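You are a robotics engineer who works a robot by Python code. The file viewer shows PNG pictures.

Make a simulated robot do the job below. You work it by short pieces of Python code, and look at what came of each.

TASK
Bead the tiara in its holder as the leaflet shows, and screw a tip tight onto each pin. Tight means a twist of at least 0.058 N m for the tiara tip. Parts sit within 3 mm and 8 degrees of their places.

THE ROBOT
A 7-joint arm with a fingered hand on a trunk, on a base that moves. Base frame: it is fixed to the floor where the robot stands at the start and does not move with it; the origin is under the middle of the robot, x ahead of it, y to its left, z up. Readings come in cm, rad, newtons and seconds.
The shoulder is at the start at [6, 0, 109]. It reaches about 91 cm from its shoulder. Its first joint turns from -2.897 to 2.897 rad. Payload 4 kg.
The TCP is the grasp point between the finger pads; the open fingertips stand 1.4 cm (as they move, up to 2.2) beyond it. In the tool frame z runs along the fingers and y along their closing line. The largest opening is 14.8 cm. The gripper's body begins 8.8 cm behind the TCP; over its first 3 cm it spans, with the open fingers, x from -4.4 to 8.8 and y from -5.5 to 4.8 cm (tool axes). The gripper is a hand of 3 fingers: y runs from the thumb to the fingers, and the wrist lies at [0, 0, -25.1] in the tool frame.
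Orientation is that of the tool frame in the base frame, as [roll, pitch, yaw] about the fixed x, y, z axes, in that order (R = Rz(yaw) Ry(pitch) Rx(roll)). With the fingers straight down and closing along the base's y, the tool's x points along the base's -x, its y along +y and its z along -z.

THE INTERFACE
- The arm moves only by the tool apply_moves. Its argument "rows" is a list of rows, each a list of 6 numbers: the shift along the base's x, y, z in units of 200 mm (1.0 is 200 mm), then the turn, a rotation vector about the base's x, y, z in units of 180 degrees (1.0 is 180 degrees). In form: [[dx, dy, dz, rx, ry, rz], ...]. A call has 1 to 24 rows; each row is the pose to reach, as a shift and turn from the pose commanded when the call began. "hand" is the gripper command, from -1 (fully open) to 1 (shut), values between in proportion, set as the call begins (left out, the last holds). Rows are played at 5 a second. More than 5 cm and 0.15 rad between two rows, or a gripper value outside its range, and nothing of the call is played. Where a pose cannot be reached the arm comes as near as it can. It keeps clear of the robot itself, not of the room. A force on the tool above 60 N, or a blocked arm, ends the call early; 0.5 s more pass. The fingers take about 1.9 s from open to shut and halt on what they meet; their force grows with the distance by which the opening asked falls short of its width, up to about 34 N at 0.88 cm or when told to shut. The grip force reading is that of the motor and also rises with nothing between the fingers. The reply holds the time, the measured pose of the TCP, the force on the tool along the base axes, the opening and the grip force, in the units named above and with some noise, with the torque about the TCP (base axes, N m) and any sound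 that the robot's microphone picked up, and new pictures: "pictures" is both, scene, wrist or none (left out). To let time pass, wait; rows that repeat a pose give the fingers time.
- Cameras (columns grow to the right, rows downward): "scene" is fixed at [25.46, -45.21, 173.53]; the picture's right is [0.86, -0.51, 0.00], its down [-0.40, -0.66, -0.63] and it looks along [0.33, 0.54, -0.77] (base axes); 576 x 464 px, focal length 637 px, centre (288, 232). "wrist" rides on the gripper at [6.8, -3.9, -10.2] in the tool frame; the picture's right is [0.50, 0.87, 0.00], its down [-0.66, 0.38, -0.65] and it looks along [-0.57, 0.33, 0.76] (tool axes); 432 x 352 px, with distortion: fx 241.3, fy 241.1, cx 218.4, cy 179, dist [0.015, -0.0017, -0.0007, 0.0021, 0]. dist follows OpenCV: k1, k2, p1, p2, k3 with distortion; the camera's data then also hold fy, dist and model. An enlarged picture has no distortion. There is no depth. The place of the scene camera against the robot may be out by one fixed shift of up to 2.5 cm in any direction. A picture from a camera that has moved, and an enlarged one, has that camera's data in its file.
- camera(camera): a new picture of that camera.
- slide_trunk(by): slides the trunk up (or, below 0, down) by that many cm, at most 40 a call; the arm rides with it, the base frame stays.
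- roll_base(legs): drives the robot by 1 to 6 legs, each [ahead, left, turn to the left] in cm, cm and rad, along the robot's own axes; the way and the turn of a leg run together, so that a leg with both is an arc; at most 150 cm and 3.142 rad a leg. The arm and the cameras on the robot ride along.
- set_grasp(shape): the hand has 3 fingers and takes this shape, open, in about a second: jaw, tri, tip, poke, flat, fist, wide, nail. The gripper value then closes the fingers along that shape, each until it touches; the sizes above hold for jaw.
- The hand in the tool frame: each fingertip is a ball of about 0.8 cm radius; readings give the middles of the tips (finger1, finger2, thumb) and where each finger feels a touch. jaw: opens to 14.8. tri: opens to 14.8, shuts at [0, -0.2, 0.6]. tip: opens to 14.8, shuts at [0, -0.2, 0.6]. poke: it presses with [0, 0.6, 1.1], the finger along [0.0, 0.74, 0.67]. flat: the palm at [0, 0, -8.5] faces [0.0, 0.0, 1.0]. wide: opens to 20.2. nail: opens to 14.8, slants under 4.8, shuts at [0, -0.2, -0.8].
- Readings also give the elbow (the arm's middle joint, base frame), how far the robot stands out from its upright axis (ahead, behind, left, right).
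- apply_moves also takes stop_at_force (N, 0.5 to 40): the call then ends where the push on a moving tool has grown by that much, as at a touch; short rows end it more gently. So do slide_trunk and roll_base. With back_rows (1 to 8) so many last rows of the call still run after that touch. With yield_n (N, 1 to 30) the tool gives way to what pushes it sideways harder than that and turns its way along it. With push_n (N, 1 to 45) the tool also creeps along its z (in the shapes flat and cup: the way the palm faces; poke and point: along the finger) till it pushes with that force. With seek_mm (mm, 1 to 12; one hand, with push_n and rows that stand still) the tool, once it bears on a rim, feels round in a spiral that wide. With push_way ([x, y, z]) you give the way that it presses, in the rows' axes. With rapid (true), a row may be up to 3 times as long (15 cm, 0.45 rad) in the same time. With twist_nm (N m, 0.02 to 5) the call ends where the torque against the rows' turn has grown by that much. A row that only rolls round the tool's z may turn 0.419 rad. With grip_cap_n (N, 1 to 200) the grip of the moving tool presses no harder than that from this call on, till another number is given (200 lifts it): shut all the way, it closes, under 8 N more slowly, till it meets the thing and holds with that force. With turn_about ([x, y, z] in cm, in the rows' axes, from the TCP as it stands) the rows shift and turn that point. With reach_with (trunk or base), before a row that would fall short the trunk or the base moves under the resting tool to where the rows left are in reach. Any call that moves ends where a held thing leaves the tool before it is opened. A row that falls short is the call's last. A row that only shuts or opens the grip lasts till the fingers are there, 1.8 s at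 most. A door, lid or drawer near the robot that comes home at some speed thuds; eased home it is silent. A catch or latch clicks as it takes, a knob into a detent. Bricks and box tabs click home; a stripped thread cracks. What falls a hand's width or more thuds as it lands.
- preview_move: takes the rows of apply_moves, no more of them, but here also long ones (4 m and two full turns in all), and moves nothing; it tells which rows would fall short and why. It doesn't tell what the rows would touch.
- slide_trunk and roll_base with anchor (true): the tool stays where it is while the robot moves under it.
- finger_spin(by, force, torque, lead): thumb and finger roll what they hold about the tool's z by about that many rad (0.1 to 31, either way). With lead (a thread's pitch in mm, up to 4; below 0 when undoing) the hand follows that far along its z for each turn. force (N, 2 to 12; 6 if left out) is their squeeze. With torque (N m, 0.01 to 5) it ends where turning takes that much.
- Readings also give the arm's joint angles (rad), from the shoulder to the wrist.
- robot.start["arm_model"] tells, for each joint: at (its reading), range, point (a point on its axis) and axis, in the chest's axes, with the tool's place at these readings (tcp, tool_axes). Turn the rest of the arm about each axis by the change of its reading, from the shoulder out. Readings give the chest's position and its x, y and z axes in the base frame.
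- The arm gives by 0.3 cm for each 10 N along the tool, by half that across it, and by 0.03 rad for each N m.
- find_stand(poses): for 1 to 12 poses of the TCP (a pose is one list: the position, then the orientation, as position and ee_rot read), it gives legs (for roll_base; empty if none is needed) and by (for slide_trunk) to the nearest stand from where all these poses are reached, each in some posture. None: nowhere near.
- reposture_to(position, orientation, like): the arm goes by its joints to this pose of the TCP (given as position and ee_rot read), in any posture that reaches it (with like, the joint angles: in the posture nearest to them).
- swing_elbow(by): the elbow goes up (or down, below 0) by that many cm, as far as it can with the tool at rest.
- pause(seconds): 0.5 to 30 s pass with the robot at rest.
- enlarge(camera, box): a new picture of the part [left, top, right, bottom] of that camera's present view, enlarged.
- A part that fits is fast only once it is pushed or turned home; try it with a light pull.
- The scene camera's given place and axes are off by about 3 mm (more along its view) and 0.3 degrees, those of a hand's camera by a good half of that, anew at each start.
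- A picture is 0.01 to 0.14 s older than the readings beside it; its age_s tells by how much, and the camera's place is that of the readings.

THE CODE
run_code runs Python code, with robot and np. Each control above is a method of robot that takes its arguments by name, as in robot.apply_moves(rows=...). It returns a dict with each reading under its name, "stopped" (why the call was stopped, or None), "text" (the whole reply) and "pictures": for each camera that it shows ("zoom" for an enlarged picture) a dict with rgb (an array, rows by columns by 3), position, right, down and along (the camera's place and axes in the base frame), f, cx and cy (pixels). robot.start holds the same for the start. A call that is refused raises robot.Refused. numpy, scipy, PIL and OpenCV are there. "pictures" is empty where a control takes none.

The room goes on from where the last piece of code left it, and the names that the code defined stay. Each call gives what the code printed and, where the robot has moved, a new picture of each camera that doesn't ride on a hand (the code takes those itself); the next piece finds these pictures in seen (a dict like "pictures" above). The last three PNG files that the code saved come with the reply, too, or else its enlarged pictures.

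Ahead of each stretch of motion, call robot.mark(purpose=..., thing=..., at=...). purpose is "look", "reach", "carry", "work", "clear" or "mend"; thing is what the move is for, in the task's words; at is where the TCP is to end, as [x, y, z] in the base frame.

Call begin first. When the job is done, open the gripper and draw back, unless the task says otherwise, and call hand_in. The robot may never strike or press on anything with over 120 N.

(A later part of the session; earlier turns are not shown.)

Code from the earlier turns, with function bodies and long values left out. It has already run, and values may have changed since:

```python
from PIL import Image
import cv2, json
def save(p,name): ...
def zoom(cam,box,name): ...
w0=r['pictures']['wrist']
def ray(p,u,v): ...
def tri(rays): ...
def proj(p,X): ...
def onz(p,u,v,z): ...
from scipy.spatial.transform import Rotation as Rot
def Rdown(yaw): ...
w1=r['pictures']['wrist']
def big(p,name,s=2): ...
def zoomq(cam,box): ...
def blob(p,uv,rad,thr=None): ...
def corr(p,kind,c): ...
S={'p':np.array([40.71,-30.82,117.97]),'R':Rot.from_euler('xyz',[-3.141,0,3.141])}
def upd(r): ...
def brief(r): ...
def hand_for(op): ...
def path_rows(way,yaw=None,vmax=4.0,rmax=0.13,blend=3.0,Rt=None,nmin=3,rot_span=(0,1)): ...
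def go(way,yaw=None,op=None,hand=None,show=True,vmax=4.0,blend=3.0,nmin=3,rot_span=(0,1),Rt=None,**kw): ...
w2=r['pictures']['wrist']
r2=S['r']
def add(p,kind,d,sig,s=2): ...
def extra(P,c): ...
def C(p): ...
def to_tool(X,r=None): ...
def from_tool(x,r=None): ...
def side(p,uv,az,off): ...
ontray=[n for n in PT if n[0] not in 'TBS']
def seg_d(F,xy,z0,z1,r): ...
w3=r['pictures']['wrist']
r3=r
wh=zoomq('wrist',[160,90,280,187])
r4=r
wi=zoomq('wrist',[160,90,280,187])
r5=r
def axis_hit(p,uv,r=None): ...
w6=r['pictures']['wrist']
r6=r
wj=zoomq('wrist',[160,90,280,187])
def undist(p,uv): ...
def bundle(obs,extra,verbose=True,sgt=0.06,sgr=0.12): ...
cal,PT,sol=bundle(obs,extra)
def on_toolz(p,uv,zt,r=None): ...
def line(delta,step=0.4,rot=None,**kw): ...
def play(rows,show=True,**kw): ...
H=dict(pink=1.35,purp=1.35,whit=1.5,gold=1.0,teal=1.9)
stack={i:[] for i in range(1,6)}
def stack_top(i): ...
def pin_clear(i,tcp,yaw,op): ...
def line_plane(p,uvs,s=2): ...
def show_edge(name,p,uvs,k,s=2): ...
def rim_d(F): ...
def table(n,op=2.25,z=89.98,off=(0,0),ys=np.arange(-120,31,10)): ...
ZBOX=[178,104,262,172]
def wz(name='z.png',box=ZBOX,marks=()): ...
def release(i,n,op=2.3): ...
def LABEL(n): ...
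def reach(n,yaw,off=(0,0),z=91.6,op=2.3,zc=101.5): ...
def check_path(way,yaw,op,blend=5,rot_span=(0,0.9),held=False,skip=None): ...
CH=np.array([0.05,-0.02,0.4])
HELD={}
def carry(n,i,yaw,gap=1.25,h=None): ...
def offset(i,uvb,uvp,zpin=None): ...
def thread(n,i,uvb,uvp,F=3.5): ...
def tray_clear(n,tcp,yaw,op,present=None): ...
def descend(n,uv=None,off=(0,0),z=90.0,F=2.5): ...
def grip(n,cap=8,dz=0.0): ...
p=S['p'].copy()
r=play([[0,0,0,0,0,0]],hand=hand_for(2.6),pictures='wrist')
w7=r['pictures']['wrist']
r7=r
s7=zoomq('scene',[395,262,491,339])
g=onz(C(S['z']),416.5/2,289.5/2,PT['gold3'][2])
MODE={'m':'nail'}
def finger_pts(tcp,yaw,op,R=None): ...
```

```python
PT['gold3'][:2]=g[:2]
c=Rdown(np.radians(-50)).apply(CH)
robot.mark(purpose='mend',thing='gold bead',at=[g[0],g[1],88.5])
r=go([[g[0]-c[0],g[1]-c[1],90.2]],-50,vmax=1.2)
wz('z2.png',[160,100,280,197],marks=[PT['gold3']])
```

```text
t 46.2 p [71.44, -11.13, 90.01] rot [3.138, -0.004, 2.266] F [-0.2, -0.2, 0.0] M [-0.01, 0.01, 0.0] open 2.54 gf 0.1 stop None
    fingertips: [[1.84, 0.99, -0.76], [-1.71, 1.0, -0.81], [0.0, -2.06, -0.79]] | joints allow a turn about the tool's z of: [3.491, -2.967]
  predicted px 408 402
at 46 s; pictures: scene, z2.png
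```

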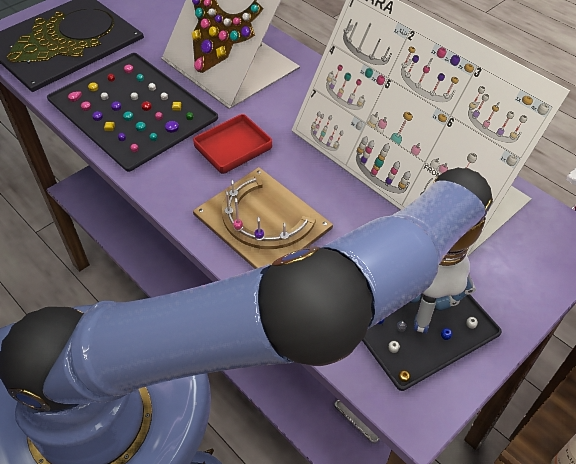

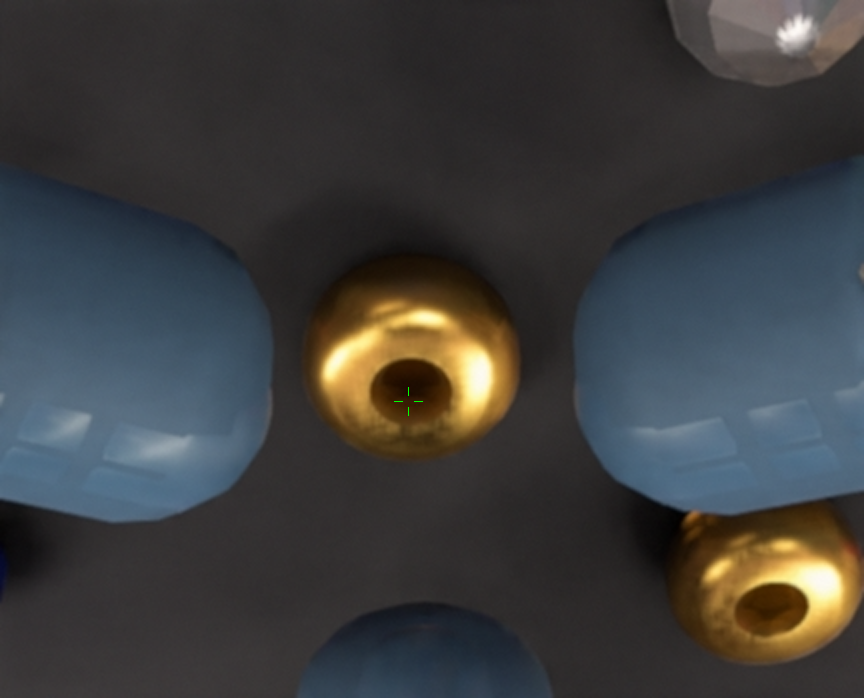

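```python
NB=[160,115,280,212]
r=descend('gold3',(411,392),z=88.2,F=2.5)
wz('z2.png',NB,marks=[PT['gold3']])
```

```text
bead seen [ 71.16 -11.08  89.26] shift [-0.23  0.03]
t 48.0 p [71.12, -10.98, 88.44] rot [3.138, -0.004, 2.266] F [0.4, -0.8, 1.4] M [-0.02, 0.0, -0.01] open 2.65 gf 0.0 stop stopped in row 6: the force on the tool changed by as much as was asked; the commanded pose now lies on the row's line, as far along as the tool got
    fingertips: [[1.75, 1.09, -0.8], [-1.71, 1.0, -0.81], [0.0, -2.06, -0.79]] | touch: [[1.75, 0.8, -0.02], -, [-0.03, -2.14, -0.1]] | joints allow a turn about the tool's z of: [3.491, -2.967] | stopped in row 6: the force on the tool changed by as much as was asked; the commanded pose now lies on the row's line, as far along as the tool got
  predicted px 400 452
at 48 s; pictures: scene, z2.png
```

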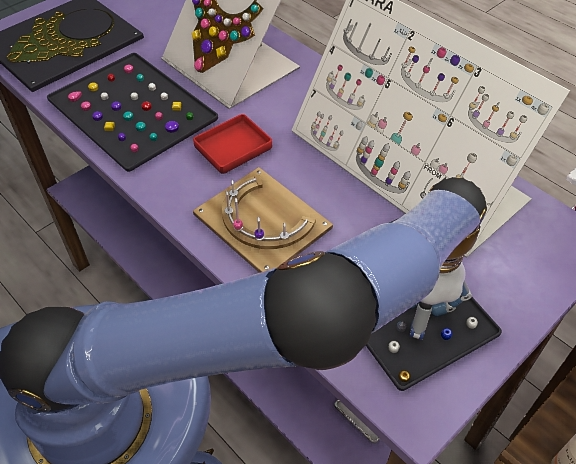

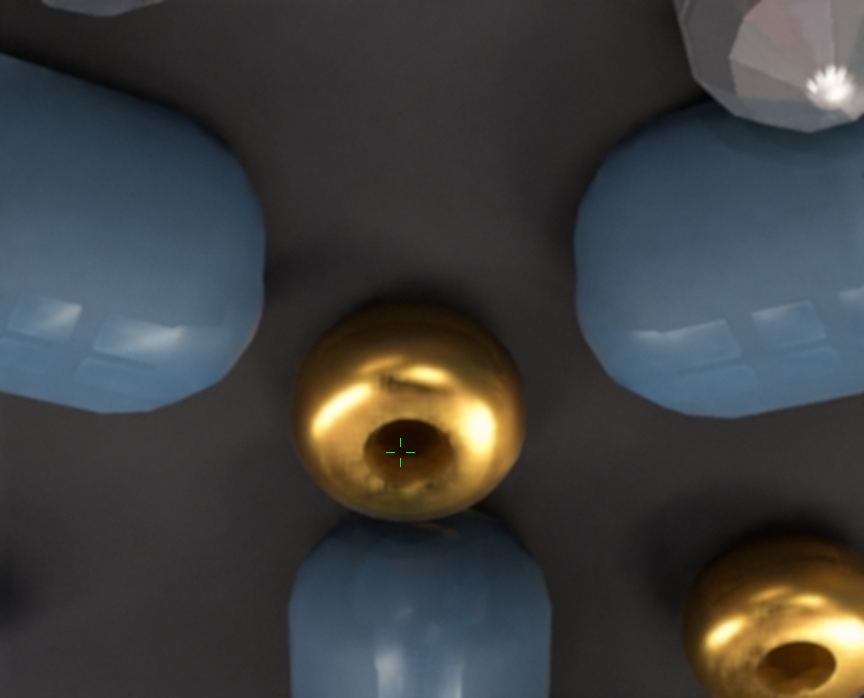

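```python
r=play([[0]*6]*2,hand=1.0,grip_cap_n=5,push_n=3)
HELD.clear();HELD.update(n='gold3',zt=r['position'][2]-PT['gold3'][2]);print(HELD)
wz('z2.png',NB,marks=[PT['gold3']])
```

```text
t 49.4 p [71.05, -11.04, 88.24] rot [3.138, -0.004, 2.266] F [0.2, 0.8, 2.2] M [-0.01, 0.01, 0.01] open 1.51 gf 5.1 stop None
    mean force: [0.19, 0.13, 2.91] | fingertips: [[1.18, 0.61, -0.84], [-1.2, 0.66, -0.89], [-0.06, -1.45, -0.87]] | touch: [[0.85, 0.41, -0.71], [-0.77, 0.38, -0.7], [0.0, -0.88, -0.73]] | joints allow a turn about the tool's z of: [3.491, -2.967]
{'n': 'gold3', 'zt': np.float64(-1.0213151615654397)}
  predicted px 413 458
at 49 s; pictures: scene, z2.png
```

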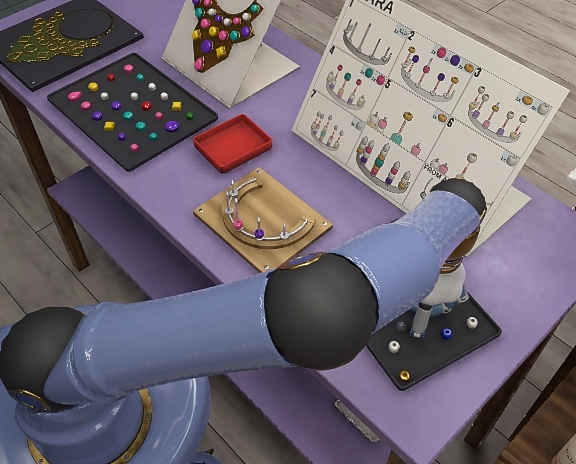

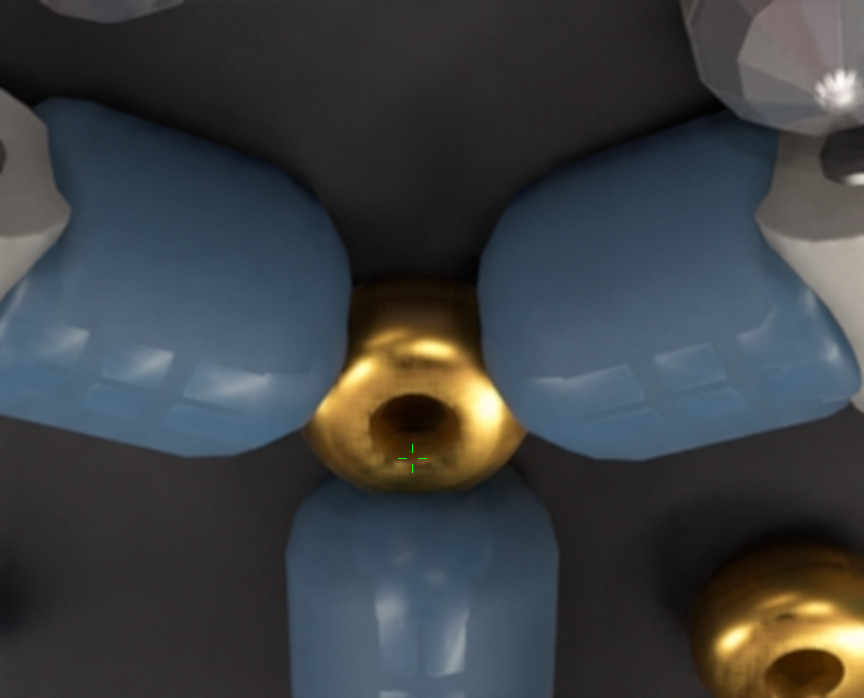

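```python
T=PT['T5'];robot.mark(purpose='carry',thing='gold bead',at=[T[0],T[1],91.0])
r=play([[0,0,z/20,0,0,0] for z in (0.8,1.6,2.4)]); wz('z1.png',NB)
```

```text
t 50.4 p [71.03, -10.92, 89.71] rot [3.138, -0.004, 2.266] F [0.1, 0.4, 0.5] M [0.0, 0.02, 0.02] open 0.24 gf 0.0 stop stopped in row 3: the held thing left the tool; the commanded pose is now the measured one
    fingertips: [[0.7, 0.38, -0.8], [-0.84, 0.39, -0.82], [0.01, -1.02, -0.88]] | joints allow a turn about the tool's z of: [3.491, -2.967] | stopped in row 3: the held thing left the tool; the commanded pose is now the measured one
at 50 s; pictures: scene, z1.png
```

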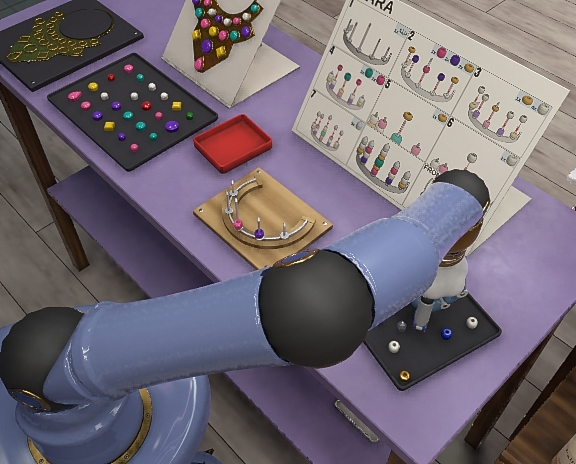

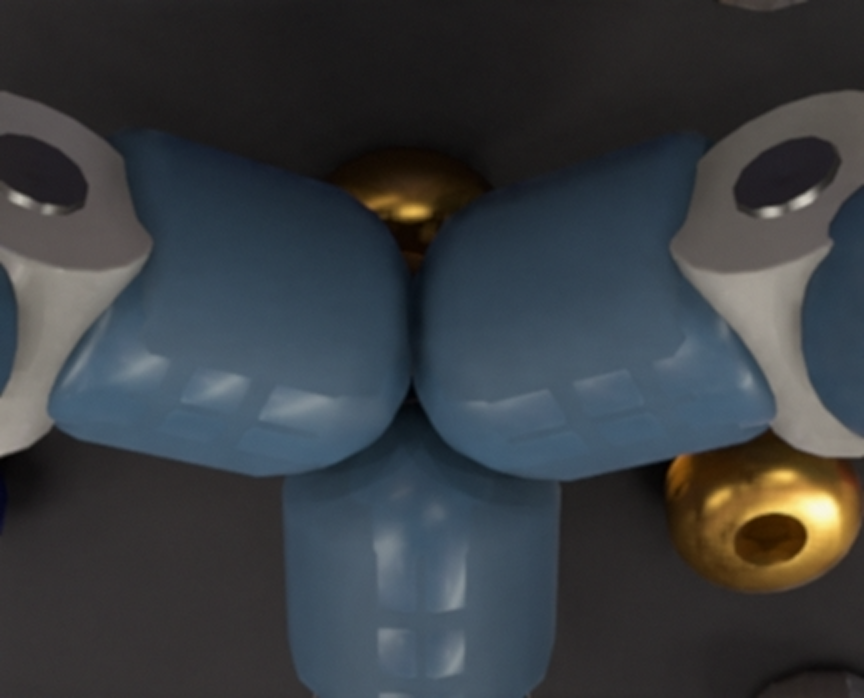

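```python
robot.mark(purpose='mend',thing='gold bead',at=[S['p'][0],S['p'][1],88.3])
r=play([[0]*6],hand=hand_for(2.5),grip_cap_n=200); wz('z1.png',[160,100,280,197],marks=[PT['gold3']])
s8=zoomq('scene',[400,285,464,337]);big(s8,'s8.png')
```

```text
t 51.4 p [71.02, -10.93, 89.71] rot [3.138, -0.004, 2.266] F [-0.1, -0.4, 0.7] M [0.02, 0.05, 0.0] open 2.42 gf 0.1 stop None
    mean force: [0.08, 0.09, 0.04] | fingertips: [[1.82, 1.02, -0.78], [-1.85, 0.99, -0.83], [0.01, -2.14, -0.77]] | joints allow a turn about the tool's z of: [3.491, -2.967]
  predicted px 411 449
at 51 s; pictures: scene, z1.png, s8.png
```

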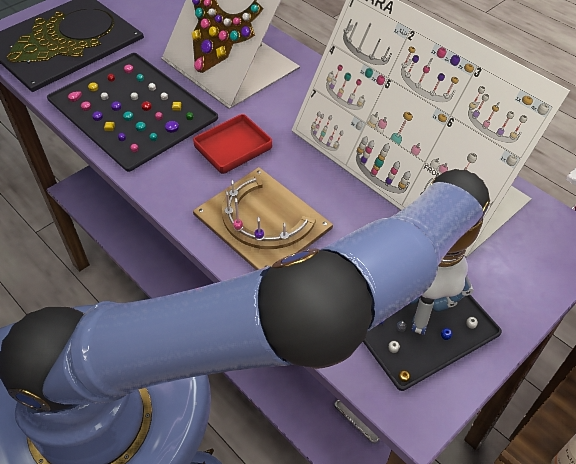

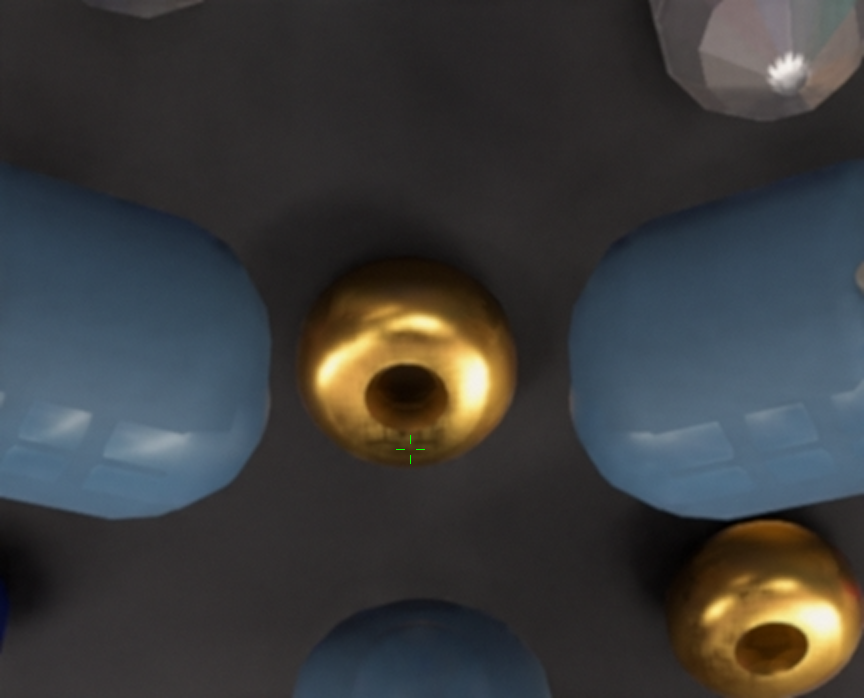

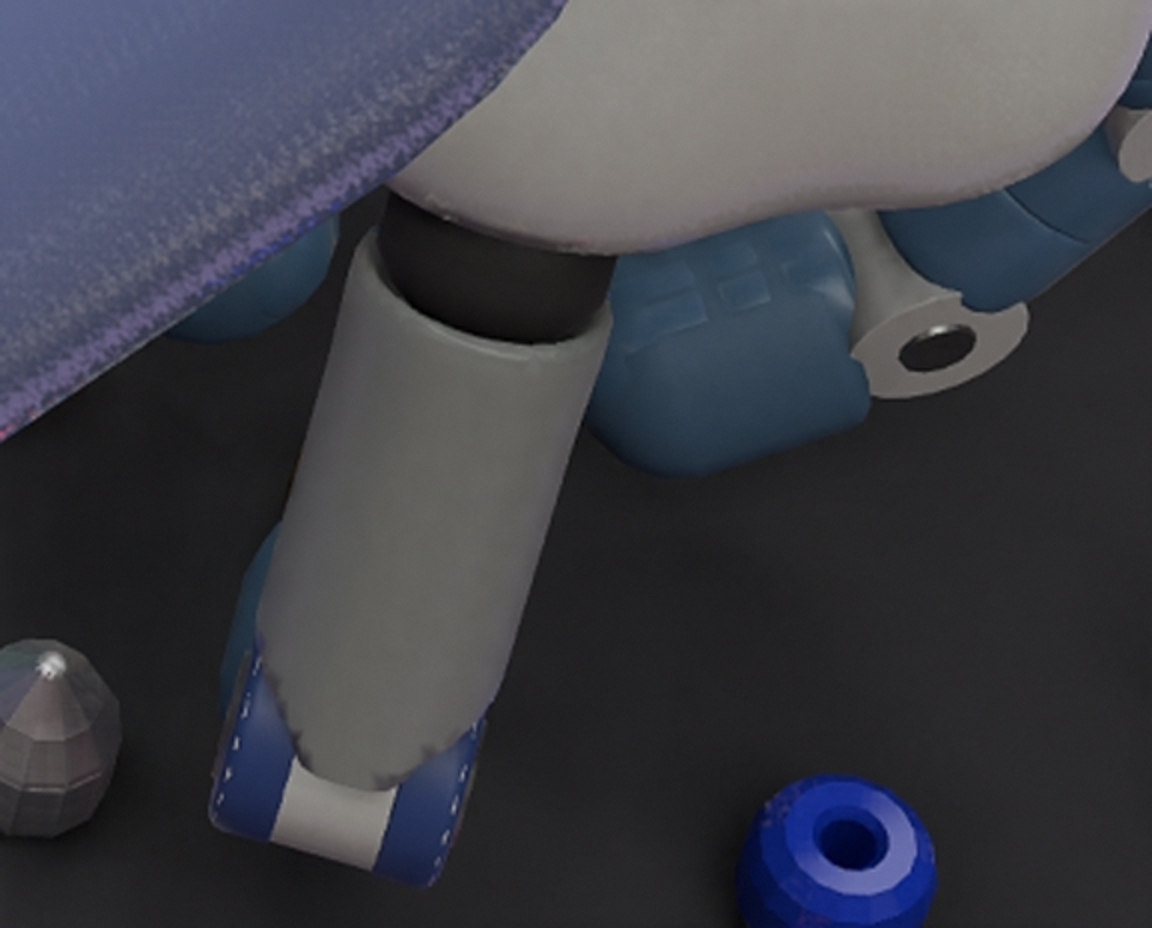

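```python
PT['gold3'][:2]=onz(C(S['z']),407/2,398/2,PT['gold3'][2])[:2]
r=descend('gold3',None,z=88.25,F=3)
r=play([[0]*6]*2,hand=1.0,grip_cap_n=5,push_n=10)
wz('z1.png',NB,marks=[from_tool([CH[0],CH[1],r['position'][2]-PT['gold3'][2]])])
```

```text
bead seen [ 70.78 -10.98  89.26] shift [-0.19 -0.08]
t 52.9 p [70.82, -10.99, 88.51] rot [3.138, -0.004, 2.266] F [0.2, 1.1, 1.2] M [-0.01, 0.01, -0.01] open 2.42 gf 0.0 stop None
    fingertips: [[1.82, 1.02, -0.78], [-1.85, 0.99, -0.83], [0.01, -2.14, -0.77]] | touch: [-, -, [-0.14, -2.0, -0.04]] | joints allow a turn about the tool's z of: [3.491, -2.967]
t 54.2 p [70.86, -11.0, 88.09] rot [3.137, -0.002, 2.266] F [0.4, 0.6, 7.9] M [0.0, 0.01, 0.01] open 1.71 gf 5.0 stop None
    mean force: [0.39, 0.44, 7.58] | fingertips: [[1.2, 0.74, -0.99], [-1.33, 0.7, -1.01], [-0.07, -1.51, -0.96]] | touch: [[0.96, 0.49, -0.6], [-1.06, 0.57, -0.58], [0.0, -1.1, -0.49]] | joints allow a turn about the tool's z of: [3.491, -2.967]
  predicted px 411 436
at 54 s; pictures: scene, z1.png
```

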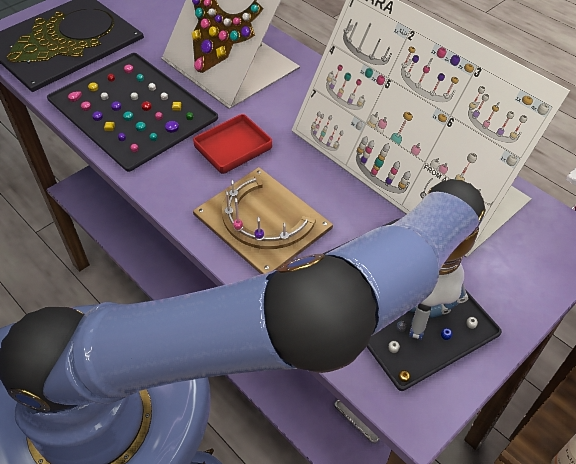

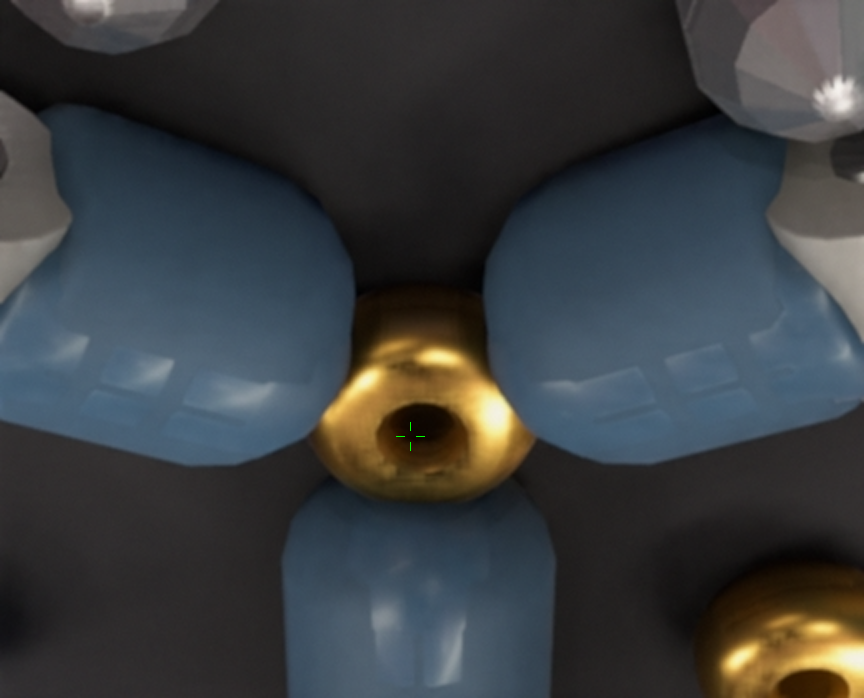

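```python
r=play([[0]*6]*2,hand=1.0,grip_cap_n=14)
wz('z1.png',NB,marks=[from_tool([CH[0],CH[1],r['position'][2]-PT['gold3'][2]])])
```

```text
t 54.8 p [70.86, -11.01, 88.08] rot [3.137, -0.002, 2.266] F [0.4, 0.0, 7.2] M [0.0, -0.02, -0.01] open 1.53 gf 14.4 stop None
    mean force: [0.34, 0.09, 7.66] | fingertips: [[1.2, 0.74, -0.99], [-1.11, 0.7, -1.0], [0.01, -1.4, -1.01]] | touch: [[0.82, 0.39, -0.85], [-0.79, 0.34, -0.85], [-0.05, -1.0, -0.83]] | joints allow a turn about the tool's z of: [3.491, -2.967]
  predicted px 411 437
at 55 s; pictures: scene, z1.png
```

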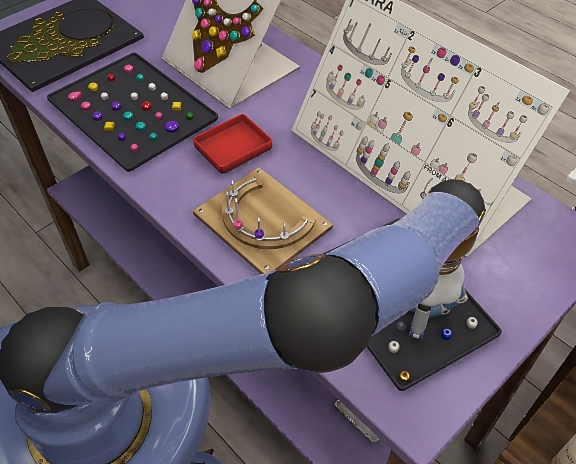

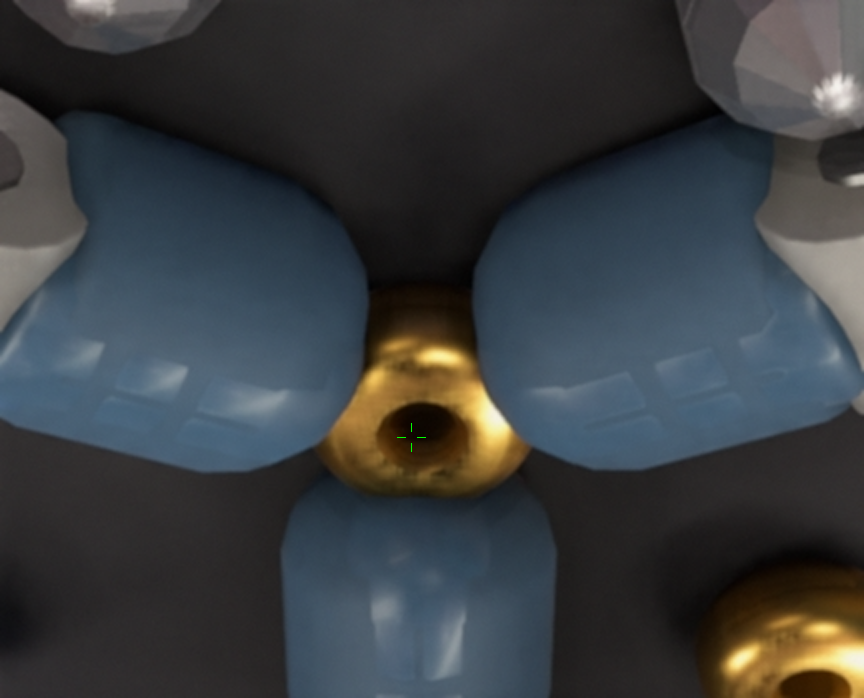

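```python
zt0=r['position'][2]-PT['gold3'][2]
r=play([[0,0,z/20,0,0,0] for z in (0.3,0.7,1.2)]); wz('z1.png',NB,marks=[from_tool([CH[0],CH[1],-1.0])])
```

```text
t 55.8 p [70.93, -10.97, 89.16] rot [3.138, -0.004, 2.266] F [-0.4, -0.8, -0.3] M [0.0, 0.03, -0.02] open 1.45 gf 14.3 stop None
    fingertips: [[1.22, 0.57, -0.94], [-1.22, 0.62, -1.01], [0.04, -1.36, -0.99]] | touch: [[0.73, 0.4, -0.73], [-0.79, 0.42, -0.55], [0.03, -0.78, -0.66]] | joints allow a turn about the tool's z of: [3.491, -2.967]
  predicted px 416 451
at 56 s; pictures: scene, z1.png
```

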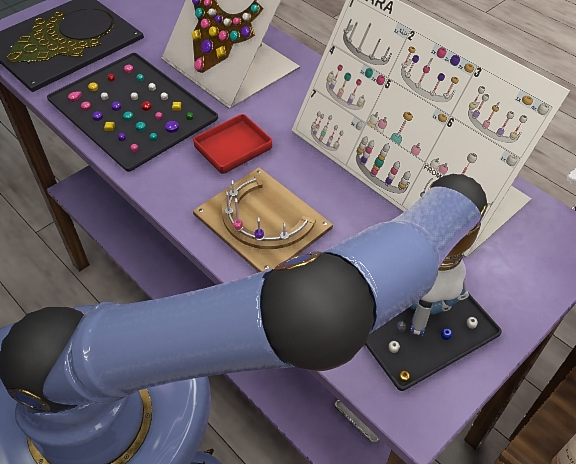

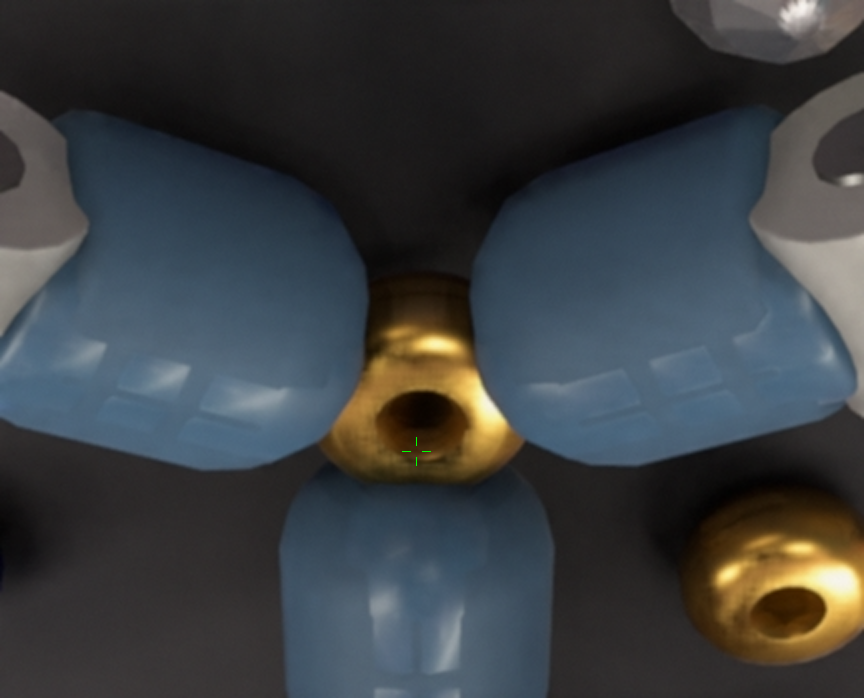

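```python
a=np.asarray(S['z']['rgb']).astype(float)
wz('z1.png',NB); b=np.asarray(S['z']['rgb']).astype(float)
print(cv2.phaseCorrelate(a[185:245,180:245].mean(2),b[185:245,180:245].mean(2)))
print(axis_hit(S['z'],(211.5,213)))
for y in (-70,-60,-55,-50,-40): print(y,pin_clear(5,[*PT['T5'][:2],90.9],y,2.3))
```

```text
((-0.0018645295701489317, -0.029221348298882788), 0.9853750904150893)
[ 0.02688403  0.04624955 -0.66161283]
-70 1.1832888247385902
-60 1.6511043640871357
-55 1.7555393420073062
-50 1.5430798727148614
-40 1.0557680861136258
at 56 s; pictures: z1.png
```

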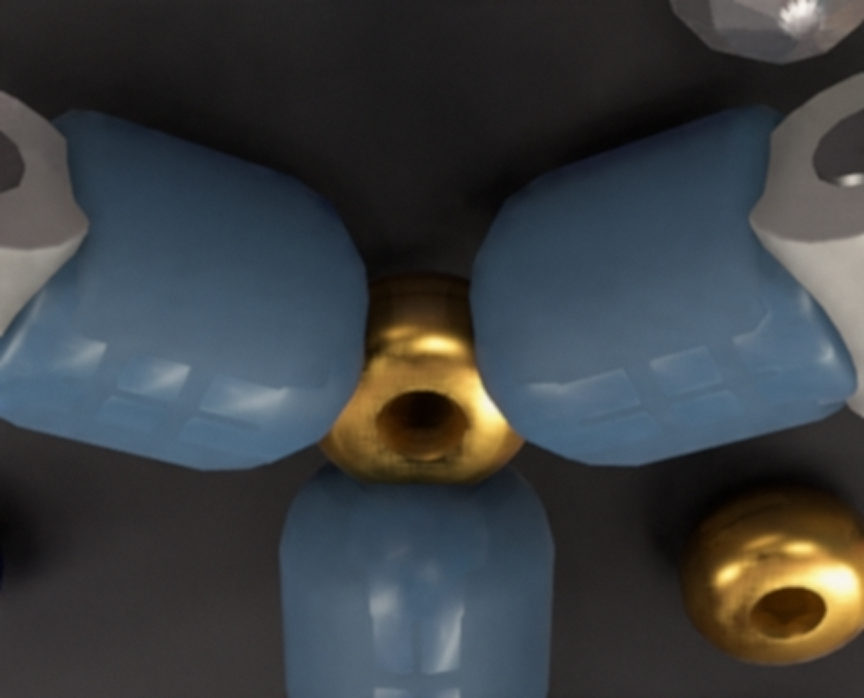

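```python
def camB(p):
    B=np.array([p['right'],p['down'],p['along']],float).T;U,_,Vt=np.linalg.svd(B);return U@Vt
Ms=[]
for p,rr in [(w0,robot.start),(w1,dict(position=[40.71,-30.82,117.97],ee_rot=[-3.141,0,3.141])),(w2,r2),(w3,r3),(w6,r6),(w7,r7),(wi,r5),(wh,r4),(S['z'],S['r'])]:
    R=Rot.from_euler('xyz',rr['ee_rot']);t=to_tool(p['position'],rr);Rm=R.inv()*Rot.from_matrix(camB(p))
    Ms.append((t,Rm));print(t.round(2),np.degrees(Rm.as_rotvec()).round(2))
```

```text
[  6.8   -3.75 -10.26] [-36.97 -21.26  57.35]
[  6.85  -3.77 -10.21] [-37.03 -21.32  57.3 ]
[  6.79  -3.89 -10.26] [-36.86 -21.36  57.45]
[  6.93  -3.92 -10.31] [-36.98 -21.43  57.4 ]
[  6.85  -3.94 -10.22] [-36.87 -21.28  57.3 ]
[  6.79  -3.87 -10.08] [-37.07 -21.31  57.51]
[  6.93  -3.93 -10.16] [-36.96 -21.25  57.34]
[  6.99  -3.87 -10.21] [-36.95 -21.32  57.25]
[  6.88  -3.92 -10.09] [-36.93 -21.28  57.26]
at 56 s; pictures: none, as the robot has not moved
```

```python
MT=np.mean([m[0] for m in Ms],0); MR=Rot.concatenate([m[1] for m in Ms]).mean()
def toolcam(p):
    q=dict(p);q['position']=MT.copy();q['right'],q['down'],q['along']=MR.as_matrix().T
    return corr(q,'w',cal)
def pose_now(p):
    R=Rot.from_matrix(camB(p))*MR.inv();P=np.array(p['position'])-R.apply(MT)
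    return (P+S['p'])/2,Rot.concatenate([R,S['R']]).mean()
def see_tool(p,uv,zt): return onz(toolcam(p),uv[0]/2,uv[1]/2,zt)
def see_world(p,uv,z):
    P,R=pose_now(p);o,d=ray(toolcam(p),uv[0]/2,uv[1]/2);o=R.apply(o)+P;d=R.apply(d);return o+d*(z-o[2])/d[2]
print('pink held',see_tool(wj,(424,497),0.40).round(2),see_tool(wi,(429,494),0.37).round(2))
for zt in (-1.18,-1.05,-0.9): print('gold',zt,see_tool(S['z'],(423,426),zt).round(2),see_tool(S['z'],(423,437),zt).round(2))
def wz(name='z.png',box=None,marks=(),tmarks=()):
    box=box or (ZBOX if MODE['m']=='tip' else [178,118,262,186])
    p=zoomq('wrist',box); S['z']=p
    im=cv2.resize(np.asarray(p['rgb']).astype(np.uint8),None,fx=2,fy=2,interpolation=cv2.INTER_CUBIC)
    P,R=pose_now(p)
    for X in [R.inv().apply(np.array(m)-P) for m in marks]+list(tmarks):
        u,v=proj(toolcam(p),X)*2; print('  predicted px',round(u),round(v))
        for dx,dy in((1,0),(-1,0),(0,1),(0,-1)): cv2.line(im,(int(u+dx*6),int(v+dy*6)),(int(u+dx*14),int(v+dy*14)),(0,255,0),1)
    Image.fromarray(im).save(name); return p
def offset(i,uvb,uvp,zpin=None):
    p=S['z'];P,R=pose_now(p)
    bt=see_tool(p,uvb,HELD['zt']); bw=R.apply(bt)+P
    pw=see_world(p,uvp,zpin or PT[f'T{i}'][2])
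    d=(pw-bw)[:2]; print('bead in tool',bt.round(2),'pin',pw.round(2),'vs',PT[f'T{i}'].round(2),'shift',d.round(2))
    return d
H.update(pink=1.32,purp=1.32,whit=1.46,gold=0.95,teal=1.86)
def carry(n,i,yaw,gap=1.3,h=None):
    T=PT[f'T{i}'];p=S['p'];h=h or H[n[:4]]
    zh=T[2]+gap+h+HELD['zt']
    c=Rdown(np.radians(yaw)).apply(CH)
    tgt=[T[0]-c[0],T[1]-c[1],zh]
    robot.mark(purpose='carry',thing=LABEL(n),at=[tgt[0],tgt[1],stack_top(i)+h+HELD['zt']])
    dzm=0 if MODE['m']=='tip' else -1.0
    zc=max(zh+1.2,(101.6 if i<=2 else 99.5)+dzm)
    way=[[p[0],p[1],zc],[tgt[0],tgt[1],zc],tgt]
    check_path(way,yaw,1.4,blend=5,rot_span=(0.1,0.95),held=MODE['m']=='tip')
    r=go(way,yaw,blend=5,rot_span=(0.1,0.95))
    if n in ontray: ontray.remove(n)
    wz('z.png',marks=[T],tmarks=[[CH[0],CH[1],HELD['zt']]])
    return r
HELD.clear();HELD.update(n='gold3',zt=-1.0)
r=carry('gold3',5,-55)
```

```text
pink held [0.08 0.05 0.4 ] [0.14 0.06 0.37]
gold -1.18 [ 0.29 -0.08 -1.18] [ 0.21 -0.03 -1.18]
gold -1.05 [ 0.2  -0.03 -1.05] [ 0.11  0.02 -1.05]
gold -0.9 [ 0.09  0.04 -0.9 ] [ 0.    0.09 -0.9 ]
rows 13 least pin clearance 1.5
t 58.8 p [60.05, 11.46, 95.16] rot [3.14, 0.001, 2.178] F [0.1, 0.3, -0.3] M [-0.01, 0.04, -0.01] open 1.4 gf 14.1 stop None
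    fingertips: [[1.22, 0.57, -0.94], [-1.22, 0.62, -1.01], [0.04, -1.36, -0.99]] | touch: [[0.84, 0.35, -0.58], [-0.65, 0.22, -0.68], [-0.03, -0.73, -0.58]] | joints allow a turn about the tool's z of: [2.793, -3.665]
  predicted px 419 312
  predicted px 404 592
at 59 s; pictures: scene, z.png
```

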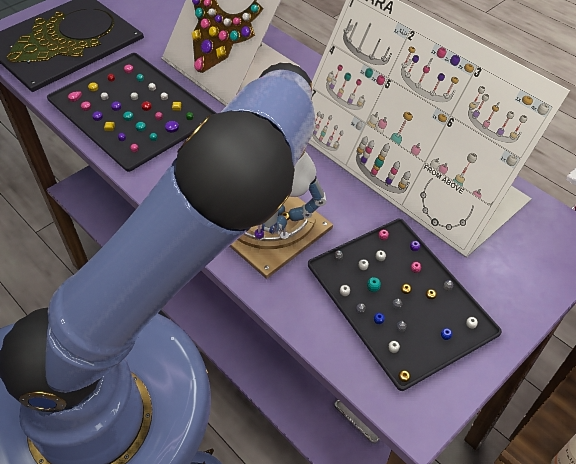

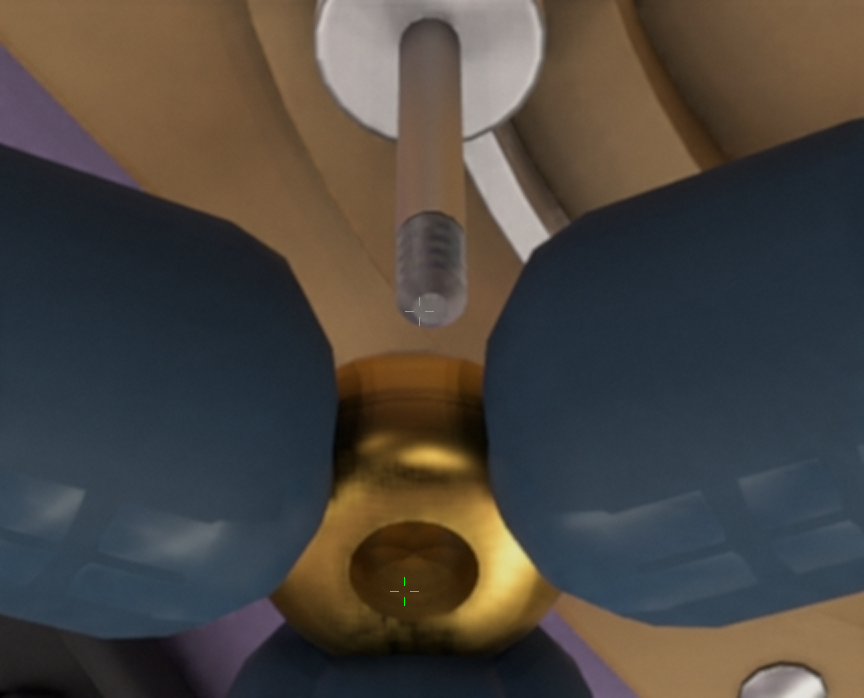

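```python
HELD['zt']=-1.0
r=thread('gold3',5,(414,570),(431,308))
```

```text
bead in tool [ 0.19 -0.05 -1.  ] pin [59.97 11.63 93.89] vs [59.96 11.56 93.89] shift [0.06 0.08]
clear 1.9 touch z 93.84 end z 90.9
t 61.4 p [60.08, 11.53, 90.86] rot [3.14, 0.001, 2.181] F [-0.8, 0.8, 0.2] M [0.02, -0.01, -0.04] open 1.4 gf 14.2 stop None
    fingertips: [[1.22, 0.57, -0.94], [-1.22, 0.62, -1.01], [0.04, -1.36, -0.99]] | touch: [[0.81, 0.26, -0.64], [-0.75, 0.32, -0.51], [0.03, -0.93, -0.64]] | joints allow a turn about the tool's z of: [2.793, -3.665]
at 61 s; pictures: scene, z1.png
```

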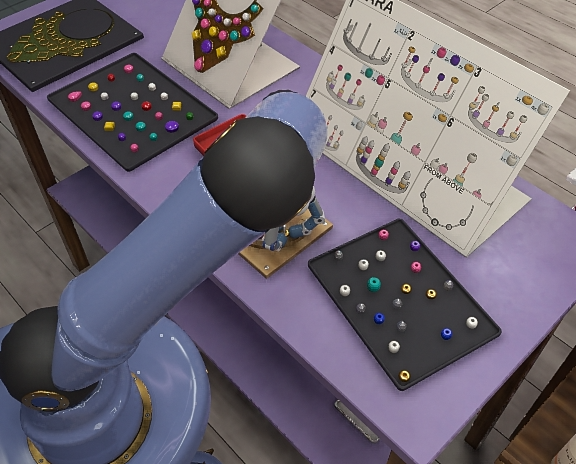

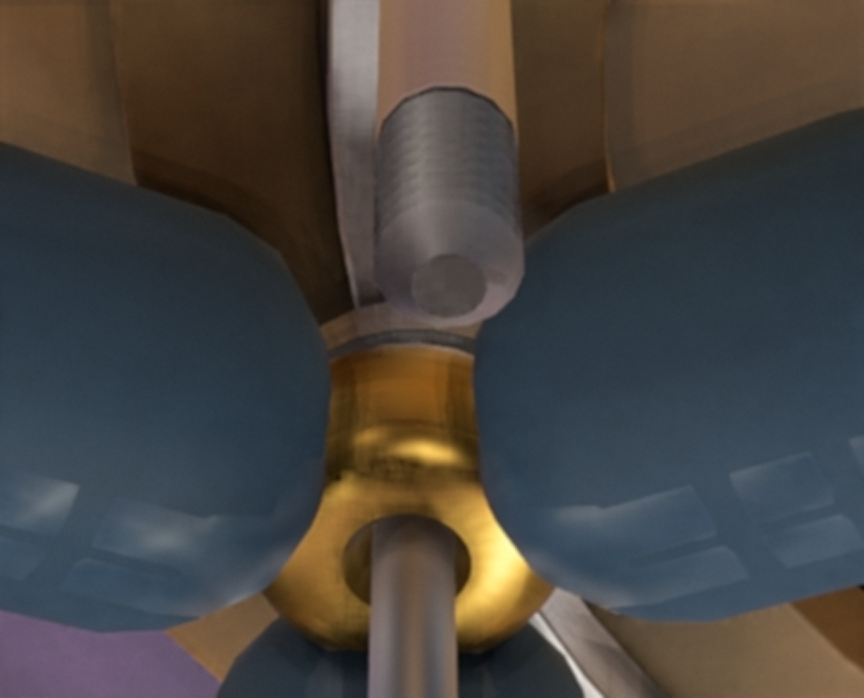

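```python
pth=zoomq('wrist',[208,122,236,145]); big(pth,'thread.png')
def release(i,n,op=2.3):
    p=S['p'];top=max(PT[f'T{i}'][2]+(2.3 if MODE['m']=='tip' else 1.0),p[2]+1.5)
    robot.mark(purpose='clear',thing=LABEL(n),at=[p[0],p[1],top])
    rows=[[0]*6]+path_rows([[p[0],p[1],top]],vmax=2.5)
    r=play(rows,hand=hand_for(op),grip_cap_n=200)
    stack[i].append(n); 
    return r
table('gold2',z=88.4,op=2.3,ys=np.arange(-120,-69,5))
table('gold1',z=88.4,op=2.3,ys=np.arange(-120,1,5))
release(5,'gold3')
reach('gold2',-88,z=90.6,op=2.4,zc=98); wz('z2.png',[160,100,280,197],marks=[PT['gold2']])
```

```text
gold2 -120:-0.3/0.7 -115:-0.1/0.8 -110:-0.2/1.0 -105:-0.3/1.2 -100:-0.3/1.5 -95:-0.2/1.7 -90:0.1/1.9 -85:0.1/1.6 -80:-0.1/1.4 -75:-0.2/1.1 -70:-0.2/0.9
gold1 -120:-0.7/3.0 -115:-0.7/3.2 -110:-0.6/3.4 -105:-0.4/3.7 -100:-0.1/4.0 -95:-0.1/4.3 -90:-0.3/4.5 -85:-0.5/4.1 -80:-0.6/3.8 -75:-0.8/3.6 -70:-1.1/3.3 -65:-1.3/3.1 -60:-1.6/2.9 -55:-1.4/2.7 -50:-1.2/2.6 -45:-0.9/2.5 -40:-0.6/2.5 -35:-0.4/2.4 -30:-0.1/2.4 -25:-0.1/2.4 -20:-0.3/2.5 -15:-0.6/2.6 -10:-0.7/2.7 -5:-0.8/2.8 0:-0.7/3.0
t 63.3 p [60.02, 11.56, 94.86] rot [3.138, 0.001, 2.181] F [-0.8, -0.3, 0.2] M [0.0, 0.01, 0.05] open 2.26 gf 0.1 stop None
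    fingertips: [[1.6, 1.04, -0.84], [-1.63, 0.89, -0.78], [0.0, -1.95, -0.83]] | joints allow a turn about the tool's z of: [2.793, -3.665]
rows 12 least pin clearance 1.79
t 66.0 p [74.31, -9.09, 90.57] rot [-3.137, 0.001, 1.609] F [-0.6, -0.1, -0.6] M [-0.01, 0.02, -0.02] open 2.44 gf 0.0 stop None
    fingertips: [[1.76, 1.02, -0.76], [-1.67, 1.01, -0.87], [-0.01, -1.98, -0.87]] | joints allow a turn about the tool's z of: [2.793, -3.491]
  predicted px 429 358
at 66 s; pictures: scene, thread.png, z2.png
```

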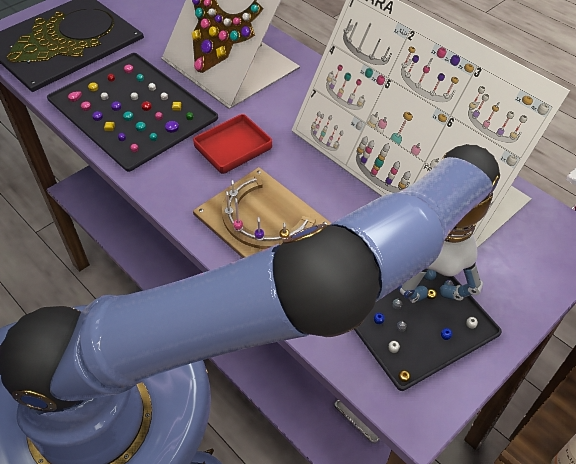

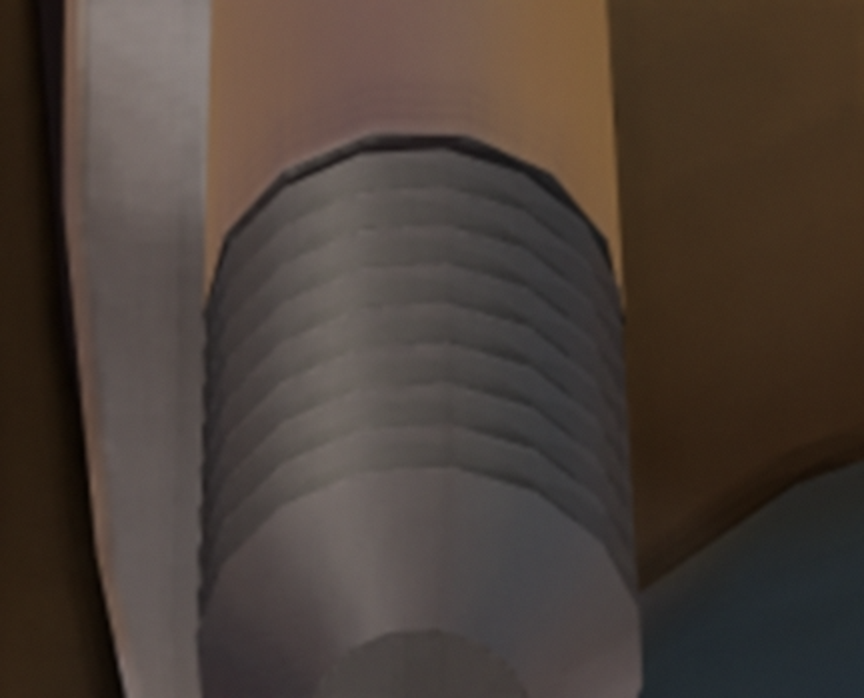

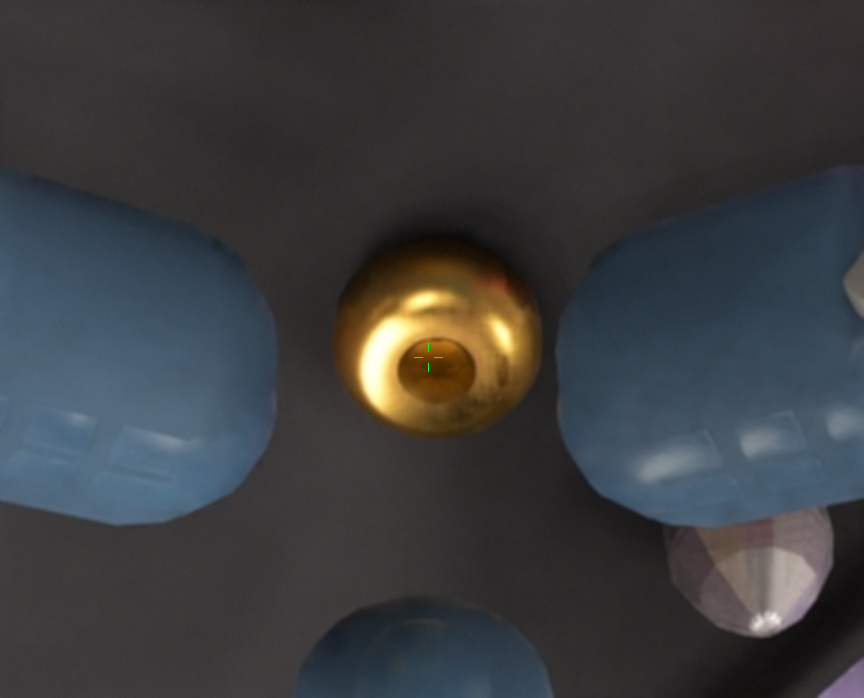

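```python
CH=np.array([0.1,0.02,0.4])
def descend(n,uv=None,off=(0,0),z=90.0,F=2.5):
    b=PT[n].copy();P,R=pose_now(S['z'])
    if uv is not None: b=see_world(S['z'],uv,PT[n][2])
    d=b-(R.apply(CH)+P); d[:2]+=off; dz=z-P[2]
    print('bead seen',b.round(2),'shift',d[:2].round(2))
    fr=[0.25,0.5,0.7,0.85,0.94,1.0]
    rows=[[d[0]*min(1,f*2)/20,d[1]*min(1,f*2)/20,dz*f/20,0,0,0] for f in fr]
    return play(rows,stop_at_force=F)
def nailgrip(n):
    r=play([[0]*6]*3,hand=1.0,grip_cap_n=14,push_n=9)
    HELD.clear();HELD.update(n=n,zt=-1.0)
    return r
r=descend('gold2',(437,371),z=88.25,F=3)
r=nailgrip('gold2'); wz('z1.png',NB,tmarks=[[0.19,-0.05,-1.0]])
```

```text
bead seen [74.5  -9.07 89.26] shift [ 0.2 -0.1]
t 67.5 p [74.72, -9.21, 88.3] rot [-3.139, 0.001, 1.609] F [1.2, 0.1, 1.9] M [0.0, 0.01, -0.01] open 2.42 gf 0.2 stop None
    fingertips: [[1.72, 0.99, -0.86], [-1.71, 0.96, -0.9], [-0.01, -1.98, -0.87]] | touch: [[1.59, 0.99, -0.17], [-1.68, 1.04, -0.1], [0.01, -2.02, -0.13]] | joints allow a turn about the tool's z of: [2.793, -3.491]
t 69.0 p [74.82, -9.13, 88.14] rot [-3.14, 0.001, 1.609] F [0.1, 0.3, 7.7] M [-0.02, 0.0, 0.02] open 1.57 gf 14.0 stop None
    mean force: [0.27, 0.0, 5.73] | fingertips: [[1.2, 0.75, -1.0], [-1.21, 0.63, -1.02], [0.0, -1.25, -1.02]] | touch: [[0.77, 0.37, -0.89], [-0.82, 0.46, -0.85], [-0.03, -0.9, -0.79]] | joints allow a turn about the tool's z of: [2.793, -3.491]
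  predicted px 419 421
at 69 s; pictures: scene, z1.png
```

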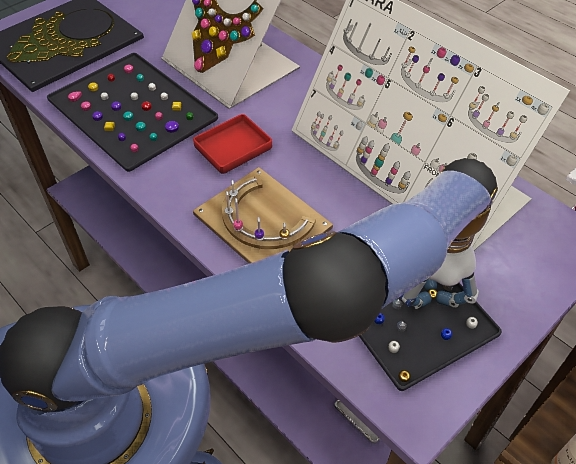

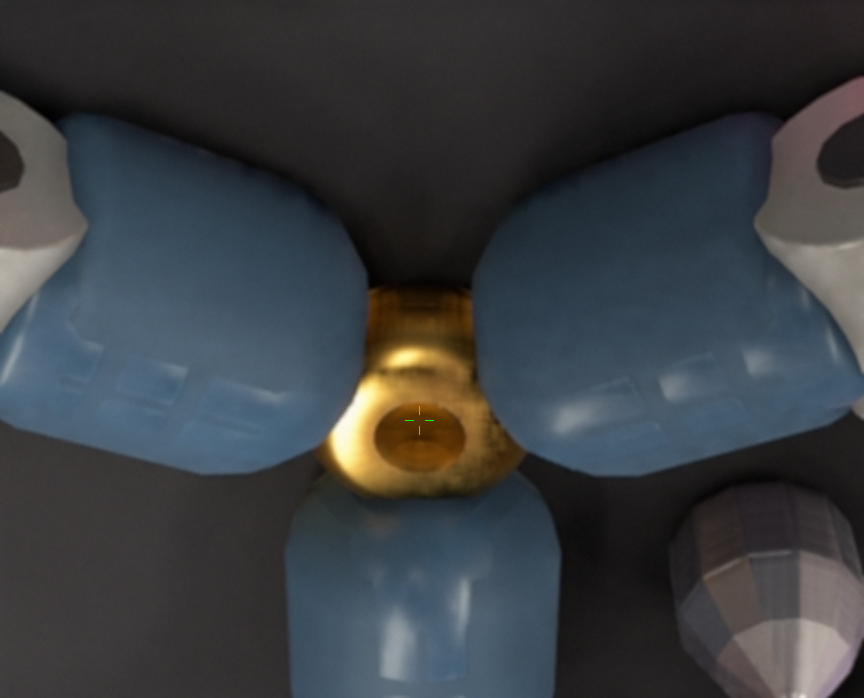

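```python
def carry(n,i,yaw,gap=1.3,h=None,pre=(0.3,0.8)):
    T=PT[f'T{i}'];p=S['p'].copy();h=h or H[n[:4]]
    zh=T[2]+gap+h+HELD['zt']
    c=Rdown(np.radians(yaw)).apply(CH)
    tgt=[T[0]-c[0],T[1]-c[1],zh]
    robot.mark(purpose='carry',thing=LABEL(n),at=[tgt[0],tgt[1],stack_top(i)+h+HELD['zt']])
    dzm=0 if MODE['m']=='tip' else -1.0
    zc=max(zh+1.2,((101.6 if i<=2 else 99.5)+dzm))
    way=[[p[0],p[1],zc],[tgt[0],tgt[1],zc],tgt]
    z0=pre[-1] if pre else 0
    S['p']=p+[0,0,z0]
    check_path(way,yaw,1.4,blend=5,rot_span=(0.1,0.95),held=MODE['m']=='tip')
    rows=path_rows(way,yaw,blend=5,rot_span=(0.1,0.95))
    rows=[[0,0,z/20,0,0,0] for z in pre]+[[w[0],w[1],w[2]+z0/20]+list(w[3:]) for w in rows]
    S['p']=p
    r=play(rows)
    if n in ontray and not r['stopped']: ontray.remove(n)
    wz('z.png',marks=[T],tmarks=[[CH[0],CH[1],HELD['zt']]])
    return r
print([(y,round(pin_clear(1,[*PT['T1'][:2],90.9],y,2.3),1)) for y in (-110,-100,-90,-80)])
r=carry('gold2',1,-95)
```

```text
[(-110, np.float64(1.6)), (-100, np.float64(2.0)), (-90, np.float64(1.7)), (-80, np.float64(1.3))]
rows 19 least pin clearance 1.47
t 73.7 p [56.71, 24.09, 94.81] rot [-3.14, 0.0, 1.479] F [-0.2, 0.3, 0.6] M [0.03, -0.05, 0.01] open 1.4 gf 13.6 stop None
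    fingertips: [[1.25, 0.63, -1.05], [-1.08, 0.54, -0.92], [-0.02, -1.42, -1.03]] | touch: [[0.67, 0.41, -0.51], [-0.7, 0.37, -0.64], [-0.02, -0.84, -0.55]] | joints allow a turn about the tool's z of: [1.396, -4.538]
  predicted px 501 384
  predicted px 417 588
at 74 s; pictures: scene, z.png
```

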